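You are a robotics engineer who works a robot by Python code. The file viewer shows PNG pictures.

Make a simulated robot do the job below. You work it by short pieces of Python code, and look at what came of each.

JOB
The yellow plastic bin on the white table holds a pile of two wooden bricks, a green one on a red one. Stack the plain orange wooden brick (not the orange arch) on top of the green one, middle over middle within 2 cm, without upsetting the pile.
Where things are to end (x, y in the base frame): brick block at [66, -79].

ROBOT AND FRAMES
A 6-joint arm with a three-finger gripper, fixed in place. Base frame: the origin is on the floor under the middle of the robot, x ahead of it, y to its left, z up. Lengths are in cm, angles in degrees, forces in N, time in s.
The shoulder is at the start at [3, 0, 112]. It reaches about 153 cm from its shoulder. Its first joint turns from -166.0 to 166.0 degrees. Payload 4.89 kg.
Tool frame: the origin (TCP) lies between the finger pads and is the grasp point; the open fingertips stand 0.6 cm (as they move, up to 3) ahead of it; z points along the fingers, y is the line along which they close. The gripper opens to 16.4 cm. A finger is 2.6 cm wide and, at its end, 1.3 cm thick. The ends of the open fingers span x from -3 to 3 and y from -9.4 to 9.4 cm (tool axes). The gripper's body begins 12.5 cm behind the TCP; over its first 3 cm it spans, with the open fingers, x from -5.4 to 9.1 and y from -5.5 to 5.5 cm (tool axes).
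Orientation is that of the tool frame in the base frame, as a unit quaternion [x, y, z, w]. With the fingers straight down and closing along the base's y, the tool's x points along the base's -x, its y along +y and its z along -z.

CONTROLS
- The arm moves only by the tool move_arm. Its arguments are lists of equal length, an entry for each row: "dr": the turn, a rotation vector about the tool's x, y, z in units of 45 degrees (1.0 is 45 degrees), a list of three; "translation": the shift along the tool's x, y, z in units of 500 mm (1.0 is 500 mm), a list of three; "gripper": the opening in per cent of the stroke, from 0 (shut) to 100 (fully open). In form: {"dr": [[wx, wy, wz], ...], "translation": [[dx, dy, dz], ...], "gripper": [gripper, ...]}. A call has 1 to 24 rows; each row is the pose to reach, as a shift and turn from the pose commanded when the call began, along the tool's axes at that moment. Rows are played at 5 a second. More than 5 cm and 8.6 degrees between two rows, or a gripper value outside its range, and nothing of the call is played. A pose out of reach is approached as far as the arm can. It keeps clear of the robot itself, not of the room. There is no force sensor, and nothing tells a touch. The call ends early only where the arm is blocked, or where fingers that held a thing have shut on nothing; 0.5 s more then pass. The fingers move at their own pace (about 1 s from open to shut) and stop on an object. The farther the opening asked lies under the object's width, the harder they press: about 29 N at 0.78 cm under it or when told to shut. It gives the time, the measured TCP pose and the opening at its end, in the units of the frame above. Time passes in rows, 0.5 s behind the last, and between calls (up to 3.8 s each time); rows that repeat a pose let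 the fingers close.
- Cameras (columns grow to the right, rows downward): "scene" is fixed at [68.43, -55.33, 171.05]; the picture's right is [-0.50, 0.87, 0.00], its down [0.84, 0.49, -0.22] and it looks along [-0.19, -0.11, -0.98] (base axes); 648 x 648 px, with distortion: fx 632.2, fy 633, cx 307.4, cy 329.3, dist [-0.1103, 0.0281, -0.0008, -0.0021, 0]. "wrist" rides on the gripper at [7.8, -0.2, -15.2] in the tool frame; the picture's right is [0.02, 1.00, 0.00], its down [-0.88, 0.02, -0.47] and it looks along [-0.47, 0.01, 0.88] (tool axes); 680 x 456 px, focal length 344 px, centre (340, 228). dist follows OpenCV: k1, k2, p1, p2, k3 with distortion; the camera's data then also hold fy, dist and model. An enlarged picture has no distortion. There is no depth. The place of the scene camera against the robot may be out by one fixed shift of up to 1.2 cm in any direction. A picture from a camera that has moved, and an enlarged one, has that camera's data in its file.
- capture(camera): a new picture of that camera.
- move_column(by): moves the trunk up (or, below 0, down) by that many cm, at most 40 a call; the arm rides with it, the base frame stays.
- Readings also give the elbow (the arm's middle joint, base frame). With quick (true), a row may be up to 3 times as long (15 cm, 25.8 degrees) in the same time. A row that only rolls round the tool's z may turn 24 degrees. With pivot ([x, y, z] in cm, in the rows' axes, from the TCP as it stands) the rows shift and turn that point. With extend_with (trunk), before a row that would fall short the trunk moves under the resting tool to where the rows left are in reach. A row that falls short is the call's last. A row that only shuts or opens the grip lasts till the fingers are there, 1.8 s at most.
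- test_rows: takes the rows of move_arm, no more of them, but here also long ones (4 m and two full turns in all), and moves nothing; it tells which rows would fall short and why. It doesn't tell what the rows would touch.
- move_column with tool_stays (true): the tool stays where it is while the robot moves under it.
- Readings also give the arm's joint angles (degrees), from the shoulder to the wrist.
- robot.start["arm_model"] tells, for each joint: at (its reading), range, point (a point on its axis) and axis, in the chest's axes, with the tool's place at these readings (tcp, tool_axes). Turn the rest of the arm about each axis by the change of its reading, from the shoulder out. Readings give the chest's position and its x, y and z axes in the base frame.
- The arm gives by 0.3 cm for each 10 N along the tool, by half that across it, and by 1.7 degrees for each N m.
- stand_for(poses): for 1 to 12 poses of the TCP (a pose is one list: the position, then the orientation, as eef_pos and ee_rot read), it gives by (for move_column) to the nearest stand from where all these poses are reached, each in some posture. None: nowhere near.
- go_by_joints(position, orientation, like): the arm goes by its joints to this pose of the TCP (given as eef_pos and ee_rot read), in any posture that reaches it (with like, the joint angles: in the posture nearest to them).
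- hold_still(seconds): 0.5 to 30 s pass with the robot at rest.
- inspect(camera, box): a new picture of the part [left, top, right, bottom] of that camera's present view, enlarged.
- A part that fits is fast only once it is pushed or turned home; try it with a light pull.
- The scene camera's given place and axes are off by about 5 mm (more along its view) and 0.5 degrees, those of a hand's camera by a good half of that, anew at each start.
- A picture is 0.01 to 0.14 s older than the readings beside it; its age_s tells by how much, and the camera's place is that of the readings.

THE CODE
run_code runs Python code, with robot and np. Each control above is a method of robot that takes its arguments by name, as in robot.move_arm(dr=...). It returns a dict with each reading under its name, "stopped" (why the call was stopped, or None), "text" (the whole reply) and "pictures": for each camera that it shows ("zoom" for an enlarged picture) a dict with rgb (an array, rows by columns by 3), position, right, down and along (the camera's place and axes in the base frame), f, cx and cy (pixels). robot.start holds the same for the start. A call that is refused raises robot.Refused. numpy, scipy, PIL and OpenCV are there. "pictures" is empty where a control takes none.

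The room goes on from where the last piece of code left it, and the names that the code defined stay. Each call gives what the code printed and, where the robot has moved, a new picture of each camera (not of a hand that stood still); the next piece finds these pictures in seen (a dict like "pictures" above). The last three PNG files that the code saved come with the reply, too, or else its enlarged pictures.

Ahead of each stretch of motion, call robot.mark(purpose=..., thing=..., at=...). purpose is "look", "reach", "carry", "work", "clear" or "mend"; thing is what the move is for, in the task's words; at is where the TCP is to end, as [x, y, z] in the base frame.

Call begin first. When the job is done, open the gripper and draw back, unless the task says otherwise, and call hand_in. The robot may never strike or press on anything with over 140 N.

Request:
begin()

```text
The code runs in /workdir/runs/start0.
t: 0.0
eef_pos: [19.64, -57.17, 106.62]
ee_rot: [0.0, 1.0, -0.001, 0.0]
grip_width: 16.38
joint angles: [73.7, 6.8, 0.0, 129.2, 0.0, 90.0, -73.7]
elbow: [4.94, -7.16, 170.95]
trunk travel left (down, up): [-16.7, 22.3]
chest position: [0.01, -0.07, 112.01]
chest axes: [[1.0, 0.0002, 0.0], [-0.0002, 1.0, 0.0], [0.0, 0.0, 1.0]]
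at 0 s; pictures: scene, wrist
```

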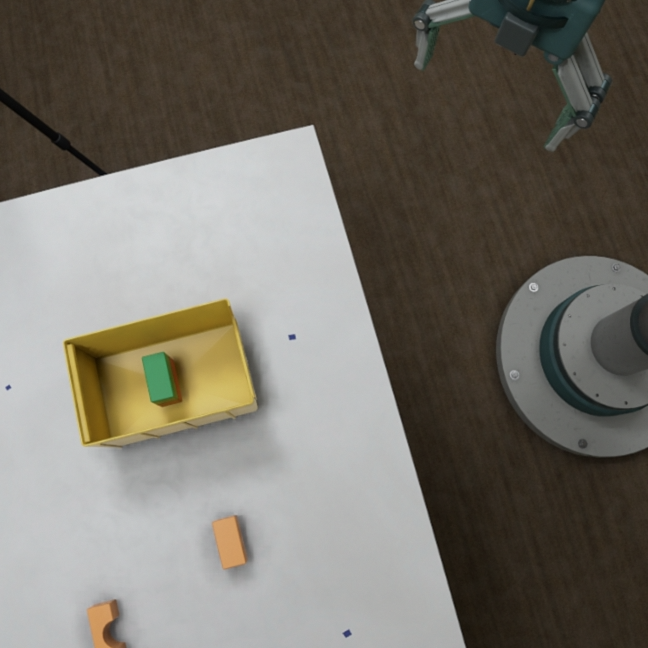

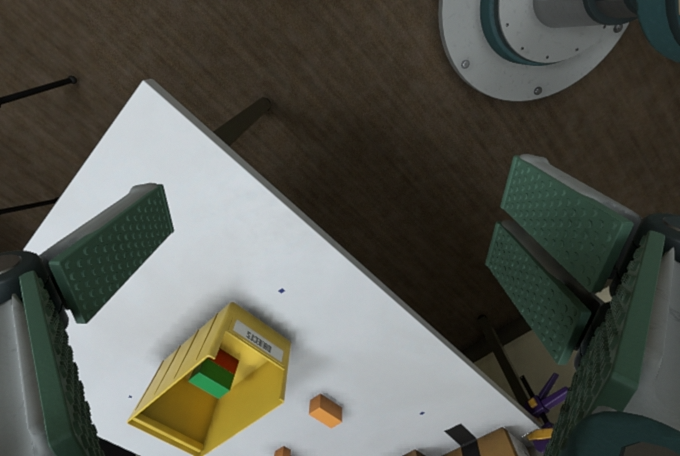

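```python
import cv2, json
from PIL import Image
print({k:(v if k!='pictures' else None) for k,v in robot.start.items()})
P=robot.start['pictures']
for c in P: print(c,{k:v for k,v in P[c].items() if k!='rgb'})
Z={}
for n,c,b in [('s_pile','scene',[110,325,218,433]),('s_or','scene',[176,488,284,596]),('s_bin','scene',[50,260,280,490])]:
    r=robot.inspect(camera=c,box=b); Z[n]=r['pictures']['zoom']; print(n,{k:v for k,v in Z[n].items() if k!='rgb'},Z[n]['rgb'].shape)
    Image.fromarray(Z[n]['rgb']).save(n+'.png')
```

```text
{'stopped': None, 'text': 't: 0.0\neef_pos: [19.64, -57.17, 106.62]\nee_rot: [0.0, 1.0, -0.001, 0.0]\ngrip_width: 16.38\njoint angles: [73.7, 6.8, 0.0, 129.2, 0.0, 90.0, -73.7]\nelbow: [4.94, -7.16, 170.95]\ntrunk travel left (down, up): [-16.7, 22.3]\nchest position: [0.01, -0.07, 112.01]\nchest axes: [[1.0, 0.0002, 0.0], [-0.0002, 1.0, 0.0], [0.0, 0.0, 1.0]]', 't': 0.0, 'eef_pos': [19.64, -57.17, 106.62], 'ee_rot': [0.0, 1.0, -0.001, 0.0], 'grip_width': 16.38, 'joint angles': [73.7, 6.8, 0.0, 129.2, 0.0, 90.0, -73.7], 'elbow': [4.94, -7.16, 170.95], 'trunk travel left (down, up)': [-16.7, 22.3], 'chest position': [0.01, -0.07, 112.01], 'chest axes': [[1.0, 0.0002, 0.0], [-0.0002, 1.0, 0.0], [0.0, 0.0, 1.0]], 'pictures': None, 'arm_model': {'at': [73.67, 6.84, 0.0, 129.23, 0.0, 90.0, -73.68], 'range': [[-164.0, 164.0], [-52.0, 84.0], [0.0, 0.0], [28.0, 167.0], [-164.0, 164.0], [-115.0, 115.0], [-172.0, 172.0]], 'point': [[3.0, 0.0, -17.8], [3.0, 0.0, 0.0], [3.6, -2.04, 17.66], [4.99, -6.78, 58.86], [16.91, -47.46, 24.25], [19.72, -57.05, 24.25], [19.72, -57.05, 17.75]], 'axis': [[0.0, 0.0, -1.0], [0.0, 0.0, 0.0], [0.0, 0.0, 0.0], [0.0, 0.0, 0.0], [0.2812, -0.9596, 0.0], [0.9596, 0.2812, -0.0001], [-0.0001, 0.0, -1.0]], 'slides': [False, False, False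, False, False, False, False], 'tcp': [19.72, -57.05, -5.45], 'tool_axes': [[-1.0, -0.0002, 0.0001], [-0.0002, 1.0, 0.0], [-0.0001, 0.0, -1.0]]}}
scene {'position': array([ 68.43, -55.33, 171.05]), 'right': array([-0.499 ,  0.8666,  0.    ]), 'down': array([ 0.845 ,  0.4866, -0.2217]), 'along': array([-0.1921, -0.1106, -0.9751]), 'f': 632.2, 'cx': 307.4, 'cy': 329.3, 'fy': 633.0, 'dist': array([-0.1103,  0.0281, -0.0008, -0.0021,  0.    ]), 'model': 'radial', 'age_s': 0.03}
wrist {'position': array([ 11.75, -57.18, 121.8 ]), 'right': array([-1.990e-02,  9.998e-01, -2.000e-04]), 'down': array([0.8809, 0.0176, 0.473 ]), 'along': array([ 0.4729,  0.0093, -0.881 ]), 'f': 344.3, 'cx': 340.0, 'cy': 228.0, 'age_s': 0.033}
s_pile {'position': array([ 68.43, -55.33, 171.05]), 'right': array([-0.499 ,  0.8666,  0.    ]), 'down': array([ 0.845 ,  0.4866, -0.2217]), 'along': array([-0.1921, -0.1106, -0.9751]), 'f': 3716.4, 'cx': 1174.1, 'cy': 27.8, 'age_s': 0.03} (648, 648, 3)
s_or {'position': array([ 68.43, -55.33, 171.05]), 'right': array([-0.499 ,  0.8666,  0.    ]), 'down': array([ 0.845 ,  0.4866, -0.2217]), 'along': array([-0.1921, -0.1106, -0.9751]), 'f': 3615.4, 'cx': 774.9, 'cy': -913.1, 'age_s': 0.03} (648, 648, 3)
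s_bin {'position': array([ 68.43, -55.33, 171.05]), 'right': array([-0.499 ,  0.8666,  0.    ]), 'down': array([ 0.845 ,  0.4866, -0.2217]), 'along': array([-0.1921, -0.1106, -0.9751]), 'f': 1736.9, 'cx': 723.2, 'cy': 194.5, 'age_s': 0.03} (648, 648, 3)
at 0 s; pictures: s_pile.png, s_or.png, s_bin.png
```

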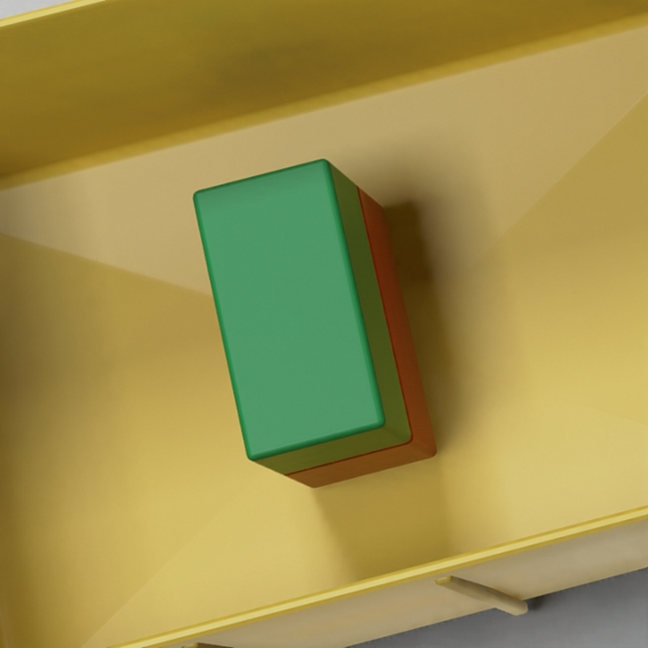

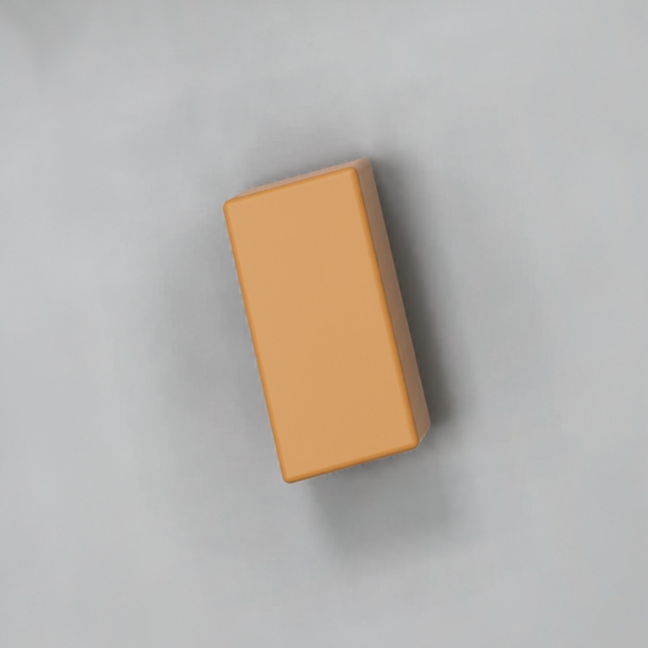

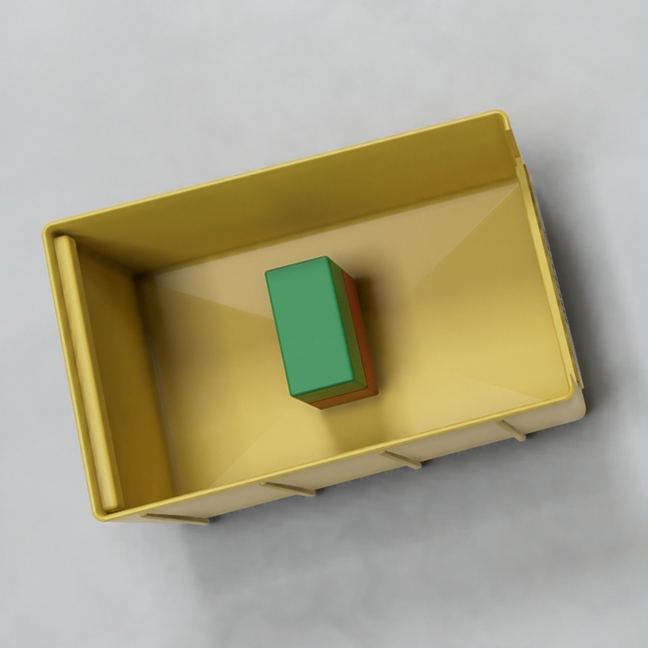

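```python
for n,c,b in [('w_pile','wrist',[160,335,274,411]),('w_or','wrist',[268,372,382,448]),('w_bin','wrist',[100,280,362,456])]:
    r=robot.inspect(camera=c,box=b); Z[n]=r['pictures']['zoom']; print(n,{k:v for k,v in Z[n].items() if k!='rgb'},Z[n]['rgb'].shape)
    Image.fromarray(Z[n]['rgb']).save(n+'.png')
```

```text
w_pile {'position': array([ 11.75, -57.18, 121.8 ]), 'right': array([-1.990e-02,  9.998e-01, -2.000e-04]), 'down': array([0.8809, 0.0176, 0.473 ]), 'along': array([ 0.4729,  0.0093, -0.881 ]), 'f': 2053.7, 'cx': 1073.7, 'cy': -636.9, 'age_s': 0.033} (456, 680, 3)
w_or {'position': array([ 11.75, -57.18, 121.8 ]), 'right': array([-1.990e-02,  9.998e-01, -2.000e-04]), 'down': array([0.8809, 0.0176, 0.473 ]), 'along': array([ 0.4729,  0.0093, -0.881 ]), 'f': 2053.7, 'cx': 429.5, 'cy': -857.6, 'age_s': 0.033} (456, 680, 3)
w_bin {'position': array([ 11.75, -57.18, 121.8 ]), 'right': array([-1.990e-02,  9.998e-01, -2.000e-04]), 'down': array([0.8809, 0.0176, 0.473 ]), 'along': array([ 0.4729,  0.0093, -0.881 ]), 'f': 892.1, 'cx': 622.4, 'cy': -134.7, 'age_s': 0.033} (456, 680, 3)
at 0 s; pictures: w_pile.png, w_or.png, w_bin.png
```

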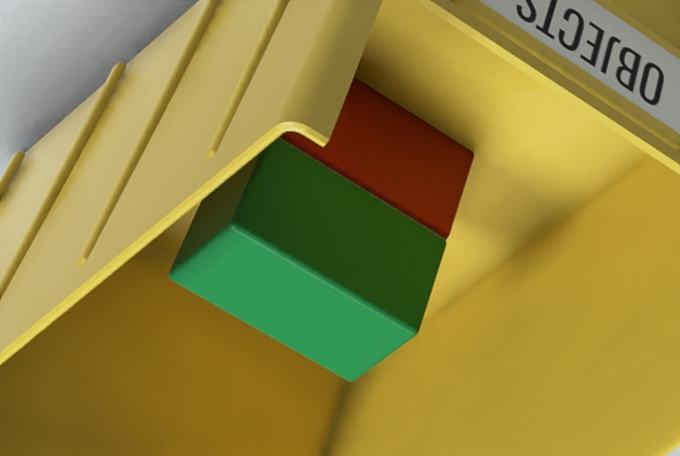

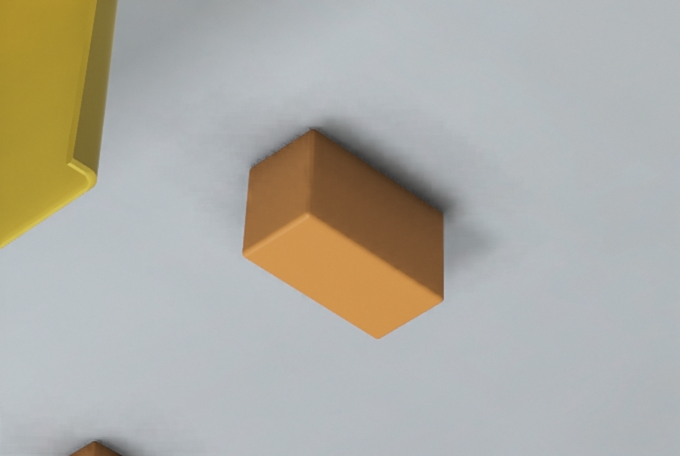

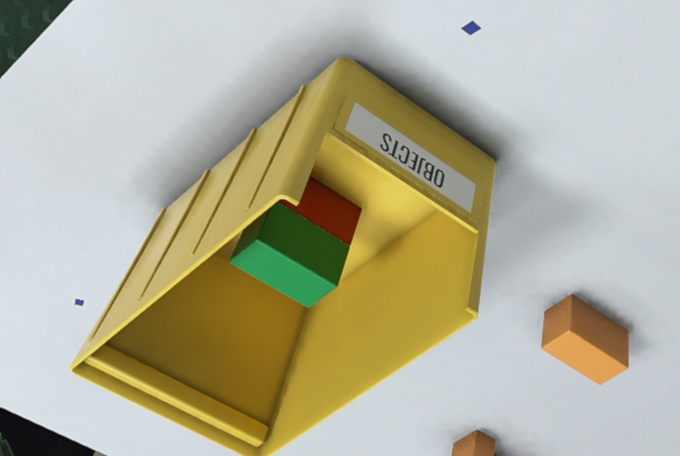

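```python
np.set_printoptions(precision=2,suppress=True)
def ray(p,uv):
    if 'dist' in p:
        K=np.array([[p['f'],0,p['cx']],[0,p['fy'],p['cy']],[0,0,1]])
        x,y=cv2.undistortPoints(np.array([[uv]],float),K,np.array(p['dist']))[0,0]
    else: x,y=(uv[0]-p['cx'])/p['f'],(uv[1]-p['cy'])/p['f']
    d=p['along']+x*p['right']+y*p['down']; return np.array(p['position']),d/np.linalg.norm(d)
def tri(*obs):
    A=np.zeros((3,3));b=np.zeros(3);rs=[ray(*o) for o in obs]
    for o,d in rs:
        M=np.eye(3)-np.outer(d,d);A+=M;b+=M@o
    X=np.linalg.solve(A,b)
    return X,[round(float(np.linalg.norm(np.cross(X-o,d))),2) for o,d in rs]
def onz(p,uv,z):
    o,d=ray(p,uv);return o+d*(z-o[2])/d[2]
def proj(p,X):
    v=np.array(X)-p['position'];return np.array([p['cx']+p['f']*(v@p['right'])/(v@p['along']),p['cy']+p['f']*(v@p['down'])/(v@p['along'])])
for nm,s,w,prs in [('green','s_pile','w_pile',[((192,192),(168,275)),((327,158),(234,224)),((385,427),(418,333)),((248,461),(354,383)),((412,442),(446,239)),((437,455),(474,153))]),
 ('or','s_or','w_or',[((222,201),(242,255)),((356,165),(309,212)),((419,447),(444,300)),((284,485),(378,340)),((369,158),(313,128)),((431,425),(443,213))]),
 ('bin','s_bin','w_bin',[((43,226),(71,370)),((505,110),(280,196)),((575,396),(477,319)),((585,415),(496,162))])]:
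    X=[]
    for a,b in prs:
        x,e=tri((Z[s],a),(Z[w],b));X.append(x);print(nm,x,e)
    X=np.array(X);print(' centre',X[:4].mean(0),'sides',[round(np.linalg.norm(X[i]-X[(i+1)%4]),2) for i in range(4)])
    d=X[2]-X[1]+X[3]-X[0];print(' ang',np.degrees(np.arctan2(d[1],d[0])))
for a,b in [((292,337),(282,291)),((347,633),(422,413)),((8,387),(130,397)),((314,125),(146,79))]:
    print(tri((P['scene'],a),(P['wrist'],b)))
```

```text
green [ 66.42 -84.26  79.85] [0.51, 0.51]
green [ 64.02 -81.81  79.9 ] [0.51, 0.51]
green [ 68.93 -76.95  79.86] [0.5, 0.5]
green [ 71.32 -79.33  79.92] [0.56, 0.56]
green [ 68.92 -76.99  76.42] [0.49, 0.49]
green [ 68.9  -77.    72.99] [0.53, 0.53]
 centre [ 67.67 -80.58  79.88] sides [np.float64(3.44), np.float64(6.91), np.float64(3.37), np.float64(6.95)]
 ang 44.97154683293137
or [ 81.61 -63.16  76.  ] [0.66, 0.66]
or [ 79.17 -60.72  75.97] [0.63, 0.63]
or [ 84.12 -55.85  75.96] [0.63, 0.63]
or [ 86.55 -58.26  75.98] [0.66, 0.66]
or [ 79.23 -60.73  72.63] [0.62, 0.62]
or [ 84.06 -55.89  72.61] [0.65, 0.65]
 centre [ 82.86 -59.5   75.98] sides [np.float64(3.45), np.float64(6.94), np.float64(3.43), np.float64(6.96)]
 ang 44.61774690574286
bin [ 70.21 -93.33  85.46] [0.54, 0.54]
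bin [ 53.38 -76.54  85.44] [0.37, 0.37]
bin [ 64.06 -65.82  85.59] [0.45, 0.45]
bin [ 64.03 -66.33  72.62] [0.55, 0.55]
 centre [ 62.92 -75.51  82.28] sides [np.float64(23.77), np.float64(15.14), np.float64(12.98), np.float64(30.53)]
 ang 83.18693830913915
(array([ 51.37, -67.44,  72.45]), [0.57, 0.57])
(array([ 85.79, -37.73,  72.49]), [0.73, 0.73])
(array([  81.26, -102.6 ,   72.75]), [0.55, 0.55])
(array([ 16.42, -83.65,  71.42]), [0.38, 0.38])
at 0 s; pictures: none, as the robot has not moved
```

```python
from scipy.spatial.transform import Rotation as R, Slerp
from scipy.special import comb
cmd={'p':np.array(robot.start['eef_pos']),'R':R.from_quat(robot.start['ee_rot']),'g':100.}
def Rdown(yaw): return R.from_euler('z',yaw,degrees=True)*R.from_quat([0,1,0,0])
def bez(pts,n=400):
    pts=np.array(pts,float);k=len(pts)-1;t=np.linspace(0,1,n)[:,None]
    return sum(comb(k,i)*t**i*(1-t)**(k-i)*pts[i] for i in range(k+1))
def prof(n,a=0.3,b=0.35):
    t=np.linspace(0,1,1001);v=np.minimum(1,np.minimum(t/a,(1-t)/b));v=np.sin(v*np.pi/2)
    s=np.cumsum(v);s/=s[-1];return np.interp(np.arange(1,n+1)/n,t,s)
def plan(path,R1,g1,n,a=0.3,b=0.35):
    L=np.r_[0,np.cumsum(np.linalg.norm(np.diff(path,axis=0),axis=1))];s=prof(n,a,b)
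    ps=np.array([np.interp(s*L[-1],L,path[:,i]) for i in range(3)]).T
    Rs=Slerp([0,1],R.concatenate([cmd['R'],R1]))(np.clip(s,0,1))
    return [(ps[i],Rs[i],float(cmd['g']+(g1-cmd['g'])*s[i])) for i in range(n)]
def rows(pl):
    Ri=cmd['R'].inv()
    return dict(dr=[((Ri*r).as_rotvec(degrees=True)/45).tolist() for p,r,g in pl],translation=[(Ri.apply(p-cmd['p'])/50).tolist() for p,r,g in pl],gripper=[g for p,r,g in pl])
def play(pl):
    r=robot.move_arm(**rows(pl));cmd.update(p=np.array(pl[-1][0]),R=pl[-1][1],g=pl[-1][2]);print(r['text'],'\nstopped',r['stopped']);return r
H=np.array([82.7,-60.0,86.0])
pl=plan(bez([cmd['p'],[50,-58,104],[80,-59.8,100],H]),Rdown(44.7),46,21)
ps=np.array([cmd['p']]+[p for p,_,_ in pl]);print(np.c_[ps[1:],np.linalg.norm(np.diff(ps,axis=0),axis=1)])
t=robot.test_rows(**rows(pl));print(t['text'])
```

```text
[[ 20.19 -57.19 106.57   0.55]
 [ 21.77 -57.23 106.43   1.59]
 [ 24.28 -57.3  106.21   2.53]
 [ 27.58 -57.41 105.89   3.31]
 [ 31.46 -57.54 105.5    3.89]
 [ 35.66 -57.69 105.04   4.23]
 [ 39.95 -57.86 104.52   4.33]
 [ 44.24 -58.03 103.94   4.33]
 [ 48.51 -58.21 103.28   4.33]
 [ 52.77 -58.4  102.53   4.33]
 [ 57.01 -58.6  101.67   4.33]
 [ 61.21 -58.8  100.66   4.33]
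 [ 65.37 -59.01  99.47   4.33]
 [ 69.44 -59.23  98.03   4.33]
 [ 73.31 -59.44  96.3    4.25]
 [ 76.72 -59.63  94.26   3.98]
 [ 79.42 -59.79  91.98   3.53]
 [ 81.24 -59.9   89.69   2.93]
 [ 82.21 -59.97  87.73   2.19]
 [ 82.61 -59.99  86.44   1.35]
 [ 82.7  -60.    86.     0.45]]
every row is in reach
at 0 s; pictures: scene, wrist
```

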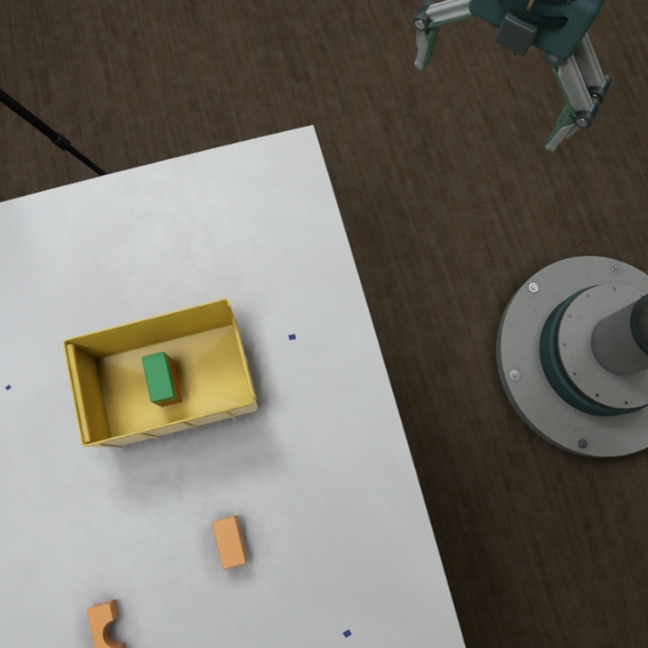

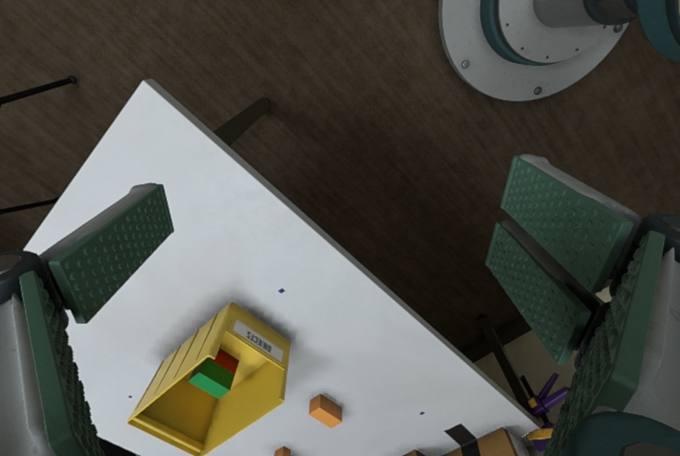

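```python
robot.mark(purpose='reach',thing='plain orange wooden brick',at=H.tolist())
r=play(pl)
```

```text
t: 4.7
eef_pos: [82.66, -59.82, 85.84]
ee_rot: [-0.382, 0.924, 0.001, -0.001]
grip_width: 7.63
joint angles: [36.9, 51.4, 0.0, 127.6, -0.1, 90.2, -81.8]
elbow: [40.06, -27.79, 149.08]
joints allow a turn about the tool's z of: [250.0, -90.0]
trunk travel left (down, up): [-16.7, 22.3]
chest position: [0.01, -0.06, 112.01]
chest axes: [[1.0, 0.0, 0.0], [0.0, 1.0, -0.0001], [0.0, 0.0001, 1.0]] 
stopped None
at 5 s; pictures: scene, wrist
```

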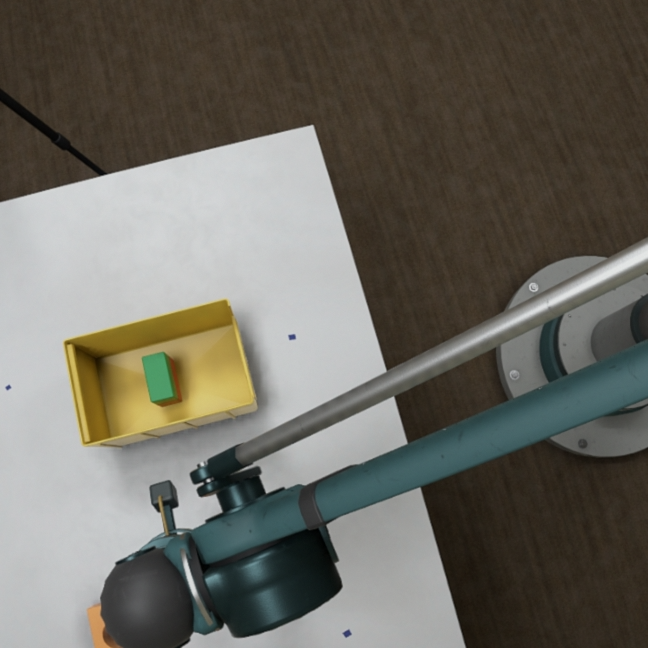

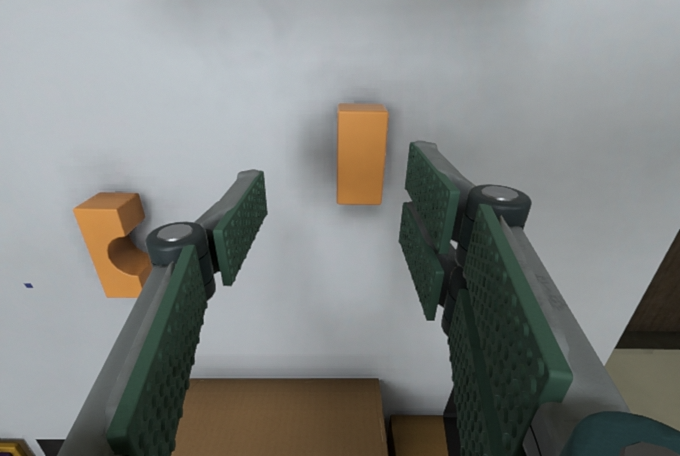

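```python
S1=dict(seen)
for n,c,b in [('w1_or','wrist',[265,88,461,220]),('w1_f','wrist',[190,120,490,330])]:
    r=robot.inspect(camera=c,box=b); Z[n]=r['pictures']['zoom']; print(n,{k:v for k,v in Z[n].items() if k!='rgb'},Z[n]['rgb'].shape)
    Image.fromarray(Z[n]['rgb']).save(n+'.png')
print(r['text'])
print({k:v for k,v in S1['wrist'].items() if k!='rgb'})
```

```text
w1_or {'position': array([ 77.17, -65.52, 101.16]), 'right': array([-0.72,  0.69,  0.  ]), 'down': array([0.61, 0.64, 0.47]), 'along': array([ 0.32,  0.34, -0.88]), 'f': 1189.4, 'cx': 260.5, 'cy': 483.6, 'age_s': 0.037} (456, 680, 3)
w1_f {'position': array([ 77.17, -65.52, 101.16]), 'right': array([-0.72,  0.69,  0.  ]), 'down': array([0.61, 0.64, 0.47]), 'along': array([ 0.32,  0.34, -0.88]), 'f': 747.6, 'cx': 340.0, 'cy': 234.5, 'age_s': 0.037} (456, 680, 3)
2.17 times; it has an f, cx and cy of its own
{'position': array([ 77.17, -65.52, 101.16]), 'right': array([-0.72,  0.69,  0.  ]), 'down': array([0.61, 0.64, 0.47]), 'along': array([ 0.32,  0.34, -0.88]), 'f': 344.3, 'cx': 340.0, 'cy': 228.0, 'age_s': 0.037}
at 5 s; pictures: w1_or.png, w1_f.png
```

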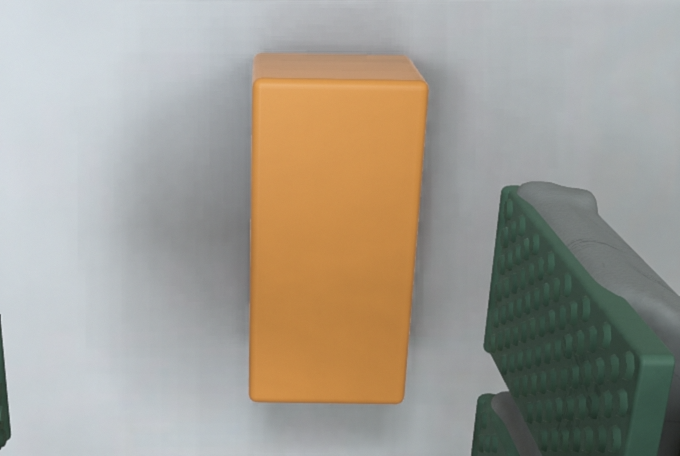

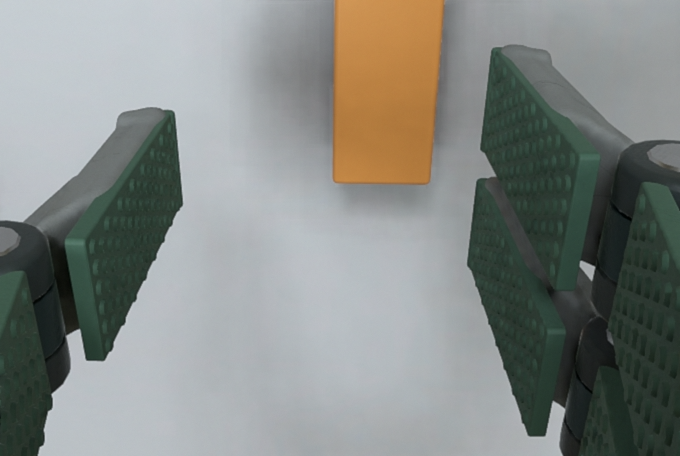

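```python
w1=[(252,80),(430,82),(404,404),(248,402),(411,56)]
w0=[(242,255),(309,212),(444,300),(378,340),(313,128)]
sc=[(222,201),(356,165),(419,447),(284,485),(369,158)]
X=[]
for a,b,c in zip(w1,w0,sc):
    x,e=tri((Z['w1_or'],a),(Z['w_or'],b));X.append(x);print(x,e,'scene offs',x-onz(Z['s_or'],c,x[2]))
X=np.array(X);print(X[:4].mean(0),[round(np.linalg.norm(X[i]-X[(i+1)%4]),2) for i in range(4)])
for z in [75.5,76,76.5,77,77.5]:
    Y=np.array([onz(Z['w1_or'],a,z) for a in w1[:4]]);d=Y[2]-Y[1]+Y[3]-Y[0]
    Ys=np.array([onz(Z['s_or'],a,z) for a in sc[:4]])
    print(z,Y.mean(0),np.linalg.norm(Y-np.roll(Y,-1,0),axis=1),np.degrees(np.arctan2(d[1],d[0])),'scene',Ys.mean(0),np.linalg.norm(Ys-np.roll(Ys,-1,0),axis=1))
# fingertips in the tool frame
pm=np.array([82.66,-59.82,85.84]);Rm=R.from_quat([-0.382,0.924,0.001,-0.001])
for uv,y in [((175,110),-3.81),((183,203),-3.81),((492,48),3.81),((481,149),3.81),((477,180),3.81),((468,265),3.81),((84,240),-3.81),((105,358),-3.81),((580,155),3.81),((528,434),3.81)]:
    o,d=ray(Z['w1_f'],uv);o=Rm.inv().apply(o-pm);d=Rm.inv().apply(d);print(uv,o+d*(y-o[1])/d[1])
```

```text
[ 80.02 -62.55  76.95] [0.18, 0.18] scene offs [-1.45  1.18  0.  ]
[ 77.54 -60.15  77.  ] [0.14, 0.14] scene offs [-1.52  1.13  0.  ]
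[ 82.39 -55.33  76.98] [0.08, 0.08] scene offs [-1.58  1.14  0.  ]
[ 84.9  -57.7   76.89] [0.12, 0.12] scene offs [-1.5   1.19  0.  ]
[ 77.53 -60.17  73.79] [0.14, 0.14] scene offs [-1.58  1.12  0.  ]
[ 81.21 -58.93  76.95] [np.float64(3.45), np.float64(6.84), np.float64(3.45), np.float64(6.88)]
75.5 [ 81.42 -58.68  75.5 ] [3.69 7.3  3.68 7.29] 45.1526348226351 scene [ 82.95 -60.17  75.5 ] [3.48 6.98 3.46 7.01]
76 [ 81.34 -58.81  76.  ] [3.62 7.16 3.61 7.15] 45.15263482263513 scene [ 82.87 -60.14  76.  ] [3.47 6.95 3.44 6.97]
76.5 [ 81.25 -58.94  76.5 ] [3.55 7.02 3.54 7.  ] 45.15263482263512 scene [ 82.79 -60.12  76.5 ] [3.45 6.91 3.43 6.94]
77 [ 81.17 -59.08  77.  ] [3.47 6.88 3.47 6.86] 45.15263482263513 scene [ 82.72 -60.09  77.  ] [3.43 6.87 3.41 6.9 ]
77.5 [ 81.09 -59.21  77.5 ] [3.4  6.73 3.4  6.72] 45.15263482263514 scene [ 82.64 -60.07  77.5 ] [3.41 6.84 3.39 6.86]
(175, 110) [ 2.25 -3.81  1.28]
(183, 203) [-0.13 -3.81  1.27]
(492, 48) [3.28 3.81 3.5 ]
(481, 149) [0.6  3.81 3.4 ]
(477, 180) [-0.33  3.81  3.45]
(468, 265) [-2.95  3.81  3.32]
(84, 240) [ 2.54 -3.81 -5.55]
(105, 358) [ 0.29 -3.81 -5.46]
(580, 155) [ 3.5   3.81 -4.18]
(528, 434) [-2.42  3.81 -4.15]
at 5 s; pictures: none, as the robot has not moved
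```

```python
from scipy.optimize import least_squares
pose0=(np.array(robot.start['eef_pos']),R.from_quat(robot.start['ee_rot']));pose1=(pm,Rm)
for p,po in [(P['wrist'],pose0),(S1['wrist'],pose1)]:
    print(po[1].inv().apply(p['position']-po[0]), po[1].inv().apply(p['along'])*100, po[1].inv().apply(p['right'])*100)
def camR(p): return np.array([p['right'],p['down'],p['along']]).T
Rtc=pose0[1].inv().as_matrix()@camR(P['wrist']); ptc=np.array([7.83,-0.17,-15.2])
def corr(p,e):
    M=camR(p);M2=M@R.from_rotvec(e[3:],degrees=True).as_matrix()
    q=dict(p);q.update(position=p['position']+M@e[:3],right=M2[:,0],down=M2[:,1],along=M2[:,2]);return q
def toolcam(p):
    q=dict(p);q.update(position=ptc,right=Rtc[:,0],down=Rtc[:,1],along=Rtc[:,2]);return q
def corner(b,dims,i,lev=0):
    a=np.radians(b[3]);u=np.array([np.cos(a),np.sin(a),0]);v=np.array([-np.sin(a),np.cos(a),0])
    su,sv=[(-1,-1),(-1,1),(1,1),(1,-1)][i]
    return b[:3]+su*u*dims[0]/2+sv*v*dims[1]/2-np.array([0,0,lev*dims[2]])
OBS=[('s_or','o',i,0,sc[i]) for i in range(4)]+[('w_or','o',i,0,w0[i]) for i in range(4)]+[('w1_or','o',i,0,w1[i]) for i in range(4)]
OBS+=[('s_or','o',1,1,(369,158)),('s_or','o',2,1,(431,425)),('w_or','o',1,1,(313,127)),('w_or','o',2,1,(443,212)),('w_or','o',0,1,(249,168)),('w1_or','o',1,1,(412,56)),('w1_or','o',0,1,(255,53))]
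OBS+=[('s_pile','g',i,0,u) for i,u in enumerate([(192,192),(327,158),(385,427),(248,461)])]+[('w_pile','g',i,0,u) for i,u in enumerate([(168,275),(234,224),(418,333),(354,383)])]
OBS+=[('s_pile','g',2,1,(412,442)),('s_pile','g',2,2,(437,455)),('w_pile','g',2,1,(446,239)),('w_pile','g',2,2,(474,153))]
F0=[((162,184),1.3,-1),((173,229),-1.3,-1),((514,155),3,1),((486,263),-3,1)]
F1=[((175,110),1.3,-1),((183,205),-1.3,-1),((492,47),3,1),((468,266),-3,1)]
def res(x):
    ew,es,o,g,dims,tz,gp=x[:6],x[6:12],x[12:16],x[16:20],x[20:23],x[23],x[24]
    r=[ew[:3]/0.3,ew[3:]/0.3,es[:3]/0.9,es[3:]/0.5,[gp/0.1]]
    for n,w,i,l,uv in OBS:
        c=corr(Z[n],es if n[0]=='s' else ew);X=corner(o if w=='o' else g,dims,i,l)
        r.append((proj(c,X)-uv)/c['f']*((X-c['position'])@c['along'])/0.1)
    for p,F,hw,z in [(P['wrist'],F0,8.19,0.6),(Z['w1_f'],F1,3.81,tz)]:
        c=corr(toolcam(p),ew)
        for uv,xx,s in F:
            X=np.array([xx,s*(hw+gp),z]);r.append((proj(c,X)-uv)/c['f']*18/0.12)
    return np.concatenate(r)
x0=np.r_[np.zeros(12),81.2,-59,77,45,66,-80,81,45,6.9,3.45,3.45,2.5,0]
sol=least_squares(res,x0);x=sol.x;sd=np.sqrt(np.diag(np.linalg.inv(sol.jac.T@sol.jac)))
for n,s in [('ew',slice(0,6)),('es',slice(6,12)),('or',slice(12,16)),('gr',slice(16,20)),('dims',slice(20,23)),('tip',slice(23,25))]: print(n,x[s],sd[s])
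print(sol.cost,np.abs(sol.fun).max())
```

```text
[  7.89  -0.04 -15.18] [-47.29   1.11  88.1 ] [ 1.99 99.98 -0.18]
[  7.93  -0.12 -15.31] [-47.12   1.    88.2 ] [ 2.07 99.98 -0.03]
ew [ 0.28  0.24  0.38 -0.19 -0.08  0.1 ] [0.08 0.07 0.15 0.18 0.17 0.17]
es [ 0.98 -0.13  0.93  0.09  0.45 -0.25] [0.57 0.56 0.4  0.34 0.35 0.37]
or [ 81.22 -58.69  77.35  44.85] [0.08 0.08 0.28 0.43]
gr [ 66.37 -79.21  81.09  44.83] [0.19 0.12 0.28 0.61]
dims [6.72 3.34 3.3 ] [0.05 0.04 0.05]
tip [2.71 0.06] [0.19 0.06]
7.06227348769969 1.2592887581023045
at 5 s; pictures: none, as the robot has not moved
```

```python
cmd['p']=cmd['p']+np.array([0.03,0.13,-0.1])
G=np.array([81.28,-58.68,77.65])
pl=plan(bez([cmd['p'],[81.4,-58.8,83],G]),Rdown(44.85),40,7,0.35,0.5)
pl+=[(G,Rdown(44.85),14.0)]
robot.mark(purpose='reach',thing='plain orange wooden brick',at=G.tolist())
r=play(pl);rG=r
```

```text
t: 7.2
eef_pos: [81.34, -58.63, 77.77]
ee_rot: [-0.381, 0.924, -0.001, 0.001]
grip_width: 3.38
joint angles: [36.9, 55.3, 0.0, 134.5, 0.1, 89.9, -81.7]
elbow: [41.97, -29.26, 145.78]
joints allow a turn about the tool's z of: [250.0, -90.0]
trunk travel left (down, up): [-16.7, 22.3]
chest position: [0.01, -0.07, 112.01]
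chest axes: [[1.0, 0.0, 0.0], [0.0, 1.0, 0.0], [0.0, 0.0, 1.0]] 
stopped None
at 7 s; pictures: scene, wrist
```

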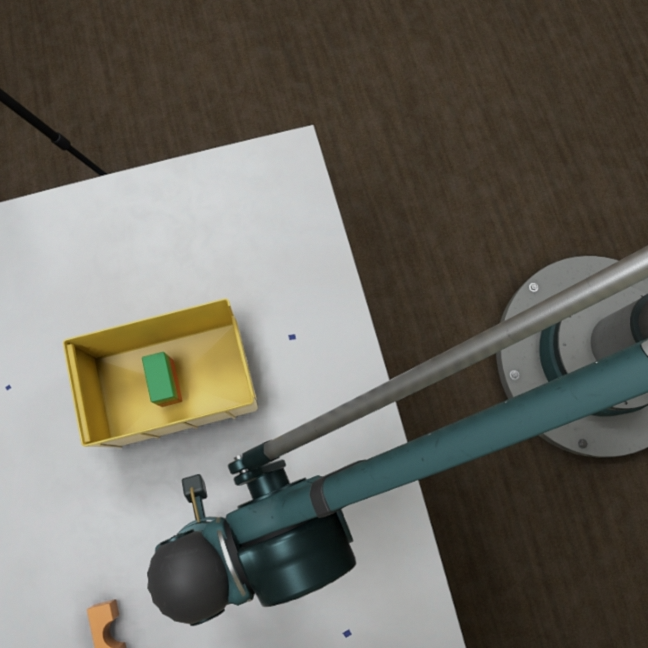

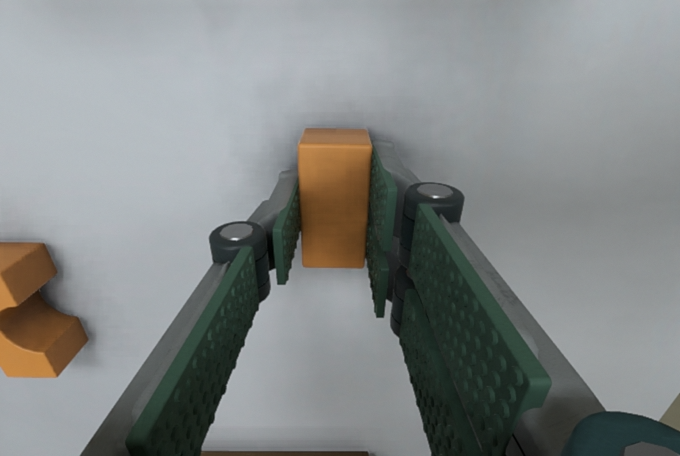

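```python
S2=dict(seen)
r=robot.inspect(camera='wrist',box=[205,110,465,284]);Z['w2']=r['pictures']['zoom'];Image.fromarray(Z['w2']['rgb']).save('w2.png')
for a,b in [((43,226),(71,370)),((505,110),(280,196)),((575,396),(477,319))]:
    print(tri((corr(Z['s_bin'],x[6:12]),a),(corr(Z['w_bin'],x[:6]),b)))
```

```text
(array([ 68.89, -91.63,  86.43]), [0.07, 0.07])
(array([ 52.44, -75.27,  86.54]), [0.06, 0.06])
(array([ 62.91, -64.87,  86.63]), [0.08, 0.08])
at 7 s; pictures: w2.png
```

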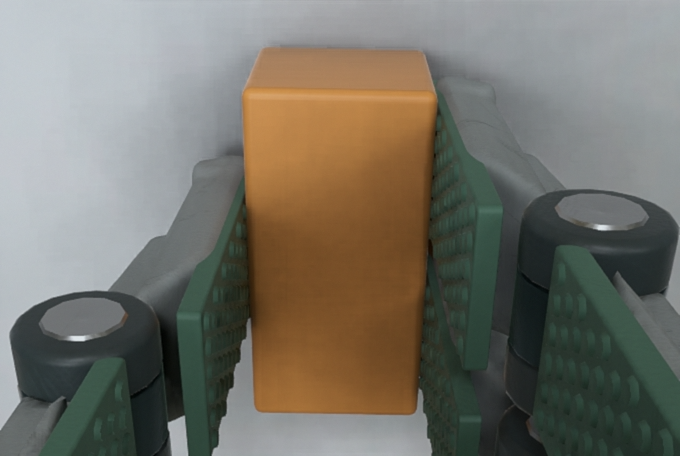

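```python
pg=np.array(rG['eef_pos']);Rg=R.from_quat(rG['ee_rot'])
w2=[(0,0,(242,89)),(1,0,(439,92)),(2,0,(417,416)),(3,0,(254,413)),(0,1,(263,46)),(1,1,(425,50))]
c2=corr(Z['w2'],x[:6])
for dims in [x[20:23],np.array([6.9,3.45,3.45])]:
    s=least_squares(lambda b:np.concatenate([proj(c2,corner(b,dims,i,l))-uv for i,l,uv in w2]),x[12:16])
    print(dims,s.x,np.abs(s.fun).max(),'in tool',Rg.inv().apply(s.x[:3]-pg))
H2=np.array([66.4,-79.2,92.0])
path=bez([cmd['p'],cmd['p']+[0,0,16],[75.5,-66.7,99],H2+[0,0,8],H2])
pl=plan(path,Rdown(44.85),14,17)
ps=np.array([cmd['p']]+[p for p,_,_ in pl]);u=np.array([1,1,0])/2**.5
print(np.c_[ps[1:],np.linalg.norm(np.diff(ps,axis=0),axis=1),(ps[1:]-[62.91,-64.87,0])@u-3.45,ps[1:,2]-3.9-86.6])
print(robot.test_rows(**rows(pl))['text'])
```

```text
[6.72 3.34 3.3 ] [ 81.16 -58.73  77.43  44.68] 2.1183348058702904 in tool [0.2  0.06 0.34]
[6.9  3.45 3.45] [ 81.31 -58.58  77.    44.68] 2.2435343204418245 in tool [-0.01  0.06  0.77]
[[ 81.28 -58.68  78.13   0.48  13.91 -12.37]
 [ 81.25 -58.72  79.5    1.38  13.86 -11.  ]
 [ 81.13 -58.89  81.64   2.14  13.66  -8.86]
 [ 80.82 -59.31  84.3    2.71  13.15  -6.2 ]
 [ 80.25 -60.11  87.15   3.02  12.17  -3.35]
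 [ 79.37 -61.32  89.84   3.08  10.7   -0.66]
 [ 78.21 -62.92  92.2    3.08   8.75   1.7 ]
 [ 76.81 -64.86  94.14   3.08   6.39   3.64]
 [ 75.23 -67.04  95.62   3.08   3.72   5.12]
 [ 73.52 -69.4   96.63   3.08   0.85   6.13]
 [ 71.74 -71.86  97.16   3.08  -2.15   6.66]
 [ 69.95 -74.32  97.13   3.05  -5.16   6.63]
 [ 68.32 -76.55  96.46   2.84  -7.88   5.96]
 [ 67.13 -78.2   95.13   2.43  -9.9    4.63]
 [ 66.55 -79.    93.55   1.86 -10.87   3.05]
 [ 66.41 -79.19  92.4    1.18 -11.1    1.9 ]
 [ 66.4  -79.2   92.     0.4  -11.12   1.5 ]]
every row is in reach
at 7 s; pictures: scene, wrist
```

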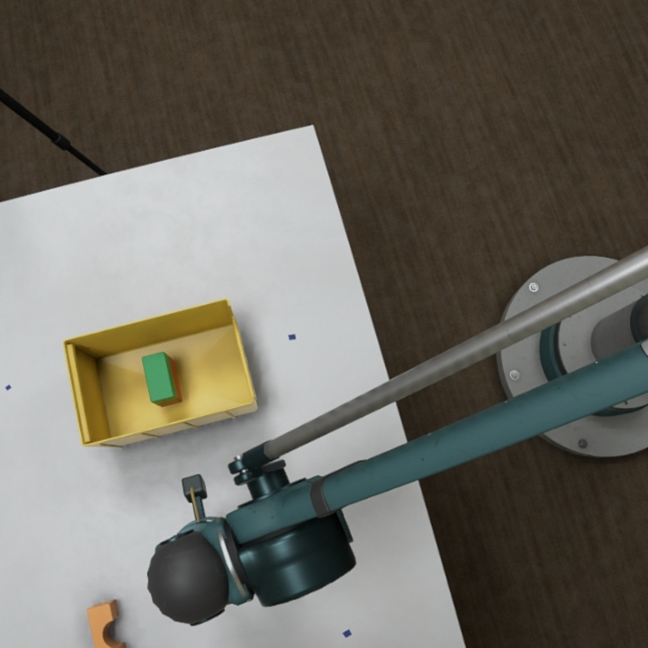

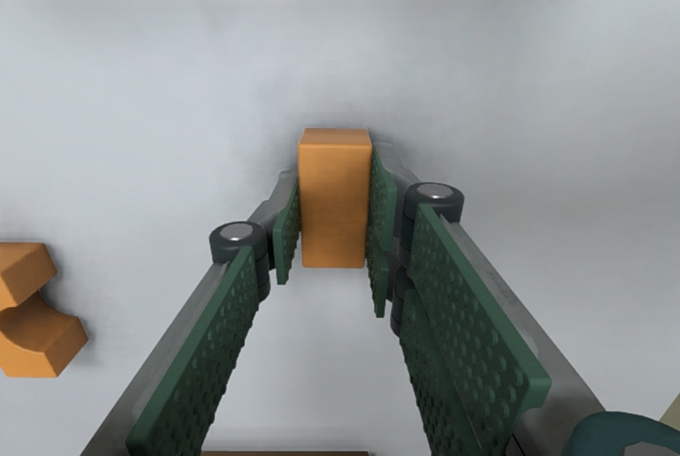

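```python
robot.mark(purpose='carry',thing='plain orange wooden brick',at=H2.tolist())
r3=play(pl)
r=robot.inspect(camera='wrist',box=[205,60,465,290]);Z['w3']=r['pictures']['zoom'];Image.fromarray(Z['w3']['rgb']).save('w3.png')
r=robot.inspect(camera='wrist',box=[275,70,395,150]);Z['w3b']=r['pictures']['zoom'];Image.fromarray(Z['w3b']['rgb']).save('w3b.png')
```

```text
t: 9.3
eef_pos: [74.32, -68.04, 96.17]
ee_rot: [-0.382, 0.924, 0.003, 0.005]
grip_width: 2.34
joint angles: [43.9, 44.8, 0.0, 121.0, 0.6, 90.1, -88.8]
elbow: [33.06, -28.74, 154.26]
joints allow a turn about the tool's z of: [260.0, -80.0]
trunk travel left (down, up): [-16.7, 22.3]
chest position: [0.0, -0.08, 112.01]
chest axes: [[1.0, 0.0004, 0.0002], [-0.0004, 1.0, 0.0002], [-0.0002, -0.0002, 1.0]]
stopped in row 10: the held thing left the tool; the commanded pose is now the measured one 
stopped stopped in row 10: the held thing left the tool; the commanded pose is now the measured one
at 10 s; pictures: scene, wrist, w3.png, w3b.png
```

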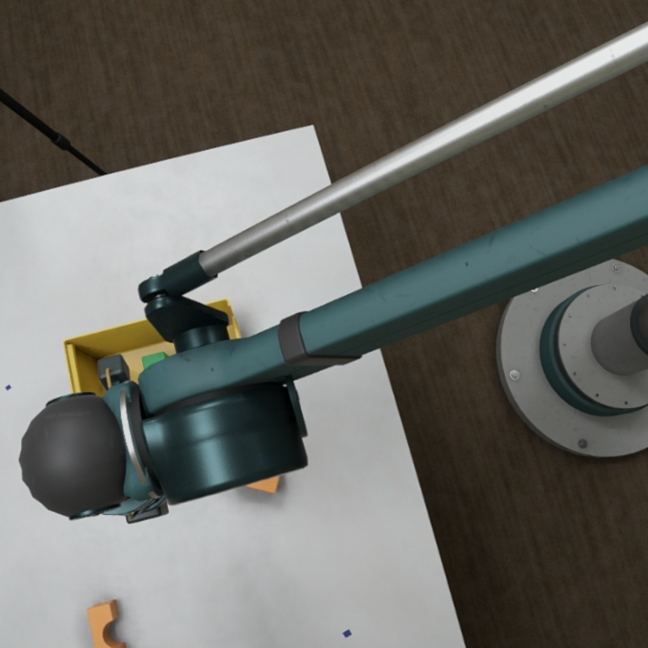

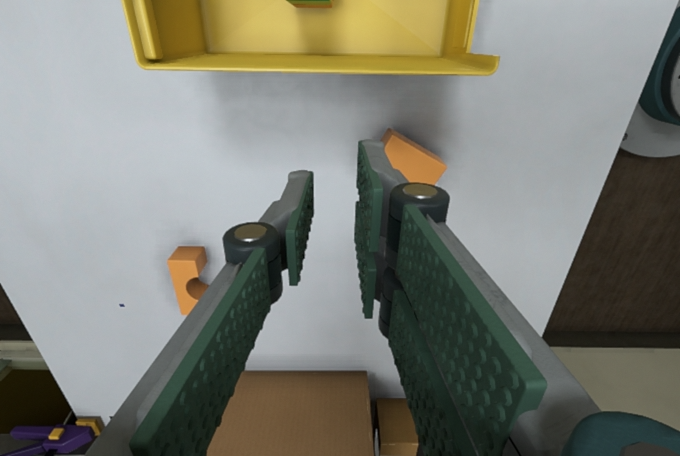

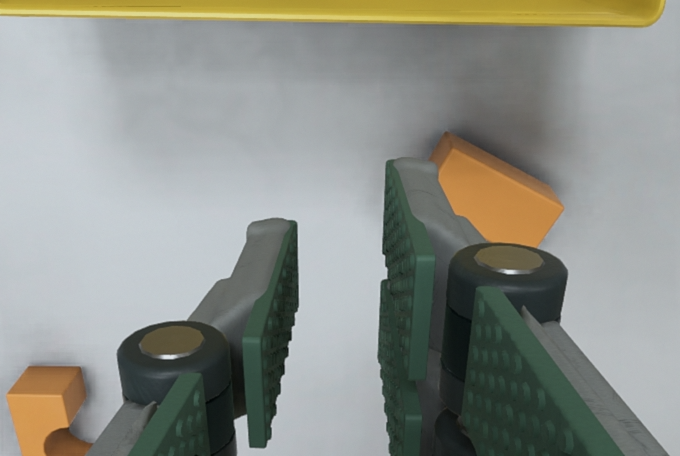

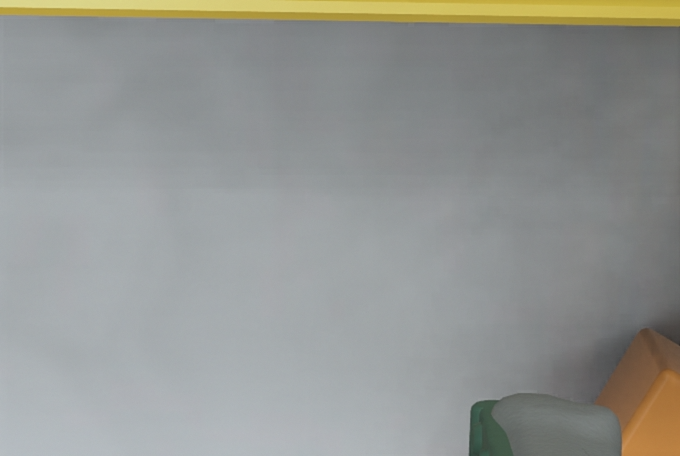

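```python
S3=dict(seen)
cmd.update(p=np.array(r3['eef_pos']),R=R.from_quat(r3['ee_rot']),g=14.)
for n,c,b in [('w3_or','wrist',[356,116,470,192]),('s3_or','scene',[200,425,308,533]),('w3_bin','wrist',[110,0,510,268])]:
    r=robot.inspect(camera=c,box=b); Z[n]=r['pictures']['zoom']
    Image.fromarray(Z[n]['rgb']).save(n+'.png')
```

```text
at 10 s; pictures: w3_or.png, s3_or.png, w3_bin.png
```

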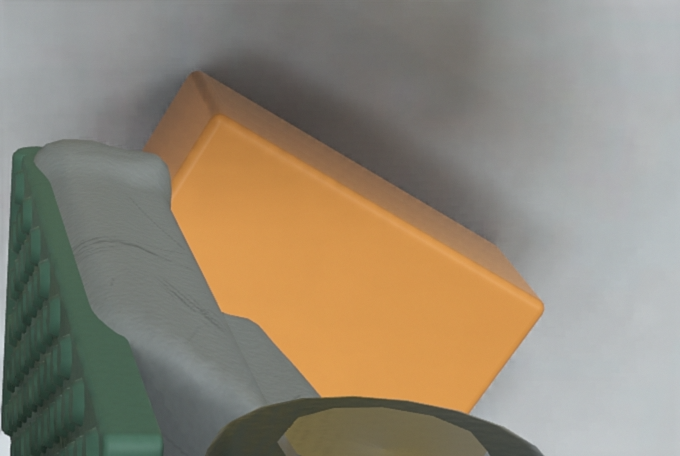

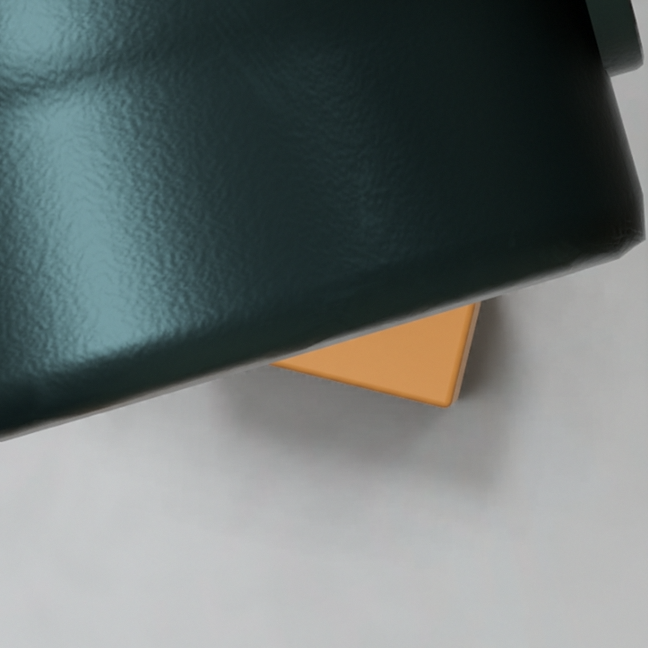

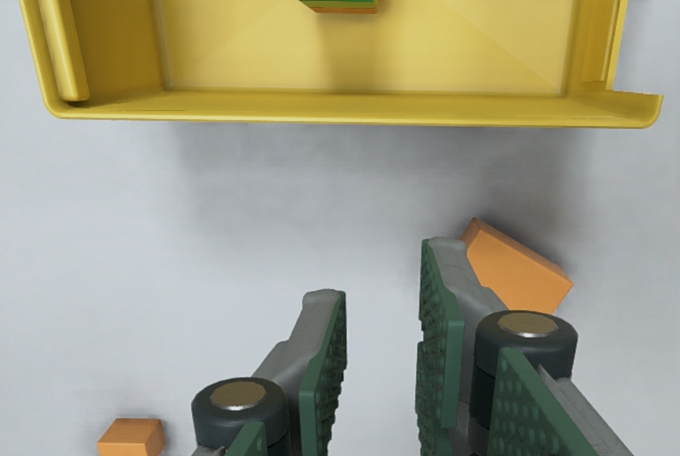

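```python
cw=corr(Z['w3_or'],x[:6]);cs=corr(Z['s3_or'],x[6:12]);zt=77.3
a=onz(cw,(217,113),zt);b=onz(cw,(547,304),zt);c=onz(cs,(453,409),zt);c1=onz(cs,(272,364),zt)
print(a,b,c,np.linalg.norm(b-a),np.linalg.norm(c-b),np.degrees(np.arctan2(*(b-a)[[1,0]])),np.degrees(np.arctan2(*(c-c1)[[1,0]])))
uu=(b-a)/np.linalg.norm(b-a);vv=np.array([uu[1],-uu[0],0]);C=(a+b)/2+vv*1.7
print(C,(a+c)/2)
print('bottom',onz(cw,(195,68),zt-3.35))
cb=corr(Z['w3_bin'],x[:6])
rim=[onz(cb,uv,86.6) for uv in [(50,120),(660,129)]];print('rim',rim)
print('dist to wall',(C-rim[1])@u)
print('pile bottom edge',onz(cb,(316,13),74.5),onz(cb,(376,14),74.5),corner(x[16:20],x[20:23],3,2),corner(x[16:20],x[20:23],2,2))
print('scene diff bin corner/green'); 
d=np.abs(S3['scene']['rgb'].astype(int)-P['scene']['rgb'].astype(int)).sum(2)
Image.fromarray(np.hstack([P['scene']['rgb'][280:400,50:260],S3['scene']['rgb'][280:400,50:260],np.repeat(np.clip(d[280:400,50:260,None]*2,0,255),3,2).astype(np.uint8)])).resize((1260,240)).save('d.png')
```

```text
[ 70.66 -63.86  77.3 ] [ 68.68 -57.44  77.3 ] [ 72.04 -56.44  77.3 ] 6.710155793444738 3.4999992752084728 107.12761358944324 106.56311666443435
[ 71.3  -60.15  77.3 ] [ 71.35 -60.15  77.3 ]
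bottom [ 70.63 -63.81  73.95]
rim [array([ 79.26, -81.02,  86.6 ]), array([ 62.69, -64.58,  86.6 ])]
dist to wall 9.218394134293417
pile bottom edge [ 69.79 -77.8   74.5 ] [ 67.54 -75.57  74.5 ] [ 69.93 -78.02  74.48] [ 67.58 -75.65  74.48]
scene diff bin corner/green
at 10 s; pictures: d.png
```

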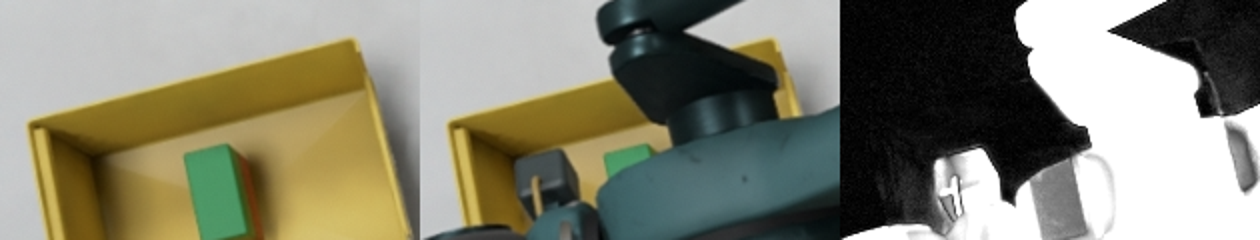

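```python
G2=np.array([71.32,-60.15,77.35]);R2=Rdown(106.9)
n=16
pl=plan(bez([cmd['p'],[72.3,-62.5,96],[71.32,-60.15,94],[71.32,-60.15,88],G2]),R2,38,n,0.3,0.45)
sr=np.r_[prof(11,0.3,0.35),np.ones(n-11)];Rs=Slerp([0,1],R.concatenate([cmd['R'],R2]))(np.clip(sr,0,1))
pl=[(pl[i][0],Rs[i],float(14+(38-14)*sr[i])) for i in range(n)]
prev=(cmd['p'],cmd['R'])
def clear(p,r,g):
    h=g/100*16.4/2
    pts=[[xx,s*yy,zz] for s in(-1,1) for xx in ((-3.4,3.4) if s>0 else (-1.7,1.7)) for yy,zz in [(h+1.3,3),(h+1.6,0),(h+2.6,-4),(h+2.6,-6),(5.7,-9),(5.7,-12.5)]]+[[xx,yy,-12.5] for xx in(-5.4,9.1) for yy in(-5.5,5.5)]
    W=p+r.apply(pts);dw=(W-rim[1])@u;dz=W[:,2]-86.6
    return np.hypot(np.maximum(dw,0),np.maximum(dz,0)).min()
for p,r,g in pl:
    print(p,round(np.linalg.norm(p-prev[0]),2),round(np.degrees((prev[1].inv()*r).magnitude()),1),round(g),round(clear(p,r,g),1));prev=(p,r)
print(robot.test_rows(**rows(pl))['text'])
Image.fromarray(P['scene']['rgb'][0:170,400:630]).resize((920,680),Image.LANCZOS).save('hand.png')
```

```text
[ 74.2  -67.72  96.16] 0.34 1.7 15 7.0
[ 73.87 -66.82  96.09] 0.96 4.8 17 7.0
[ 73.36 -65.44  95.87] 1.49 6.8 19 6.9
[ 72.74 -63.8   95.27] 1.85 7.4 22 6.6
[ 72.17 -62.3   94.05] 2.02 7.4 25 5.8
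[ 71.78 -61.31  92.31] 2.04 7.4 28 4.8
[ 71.56 -60.76  90.36] 2.04 7.4 31 4.0
[ 71.44 -60.45  88.34] 2.05 7.2 33 3.8
[ 71.38 -60.29  86.3 ] 2.05 6.2 36 3.5
[ 71.34 -60.21  84.28] 2.02 4.2 37 3.1
[ 71.33 -60.17  82.38] 1.9 1.5 38 2.6
[ 71.32 -60.16  80.69] 1.7 0.0 38 2.6
[ 71.32 -60.15  79.28] 1.41 0.0 38 2.6
[ 71.32 -60.15  78.22] 1.06 0.0 38 2.6
[ 71.32 -60.15  77.57] 0.65 0.0 38 2.6
[ 71.32 -60.15  77.35] 0.22 0.0 38 2.6
every row is in reach
at 10 s; pictures: scene, wrist, hand.png
```

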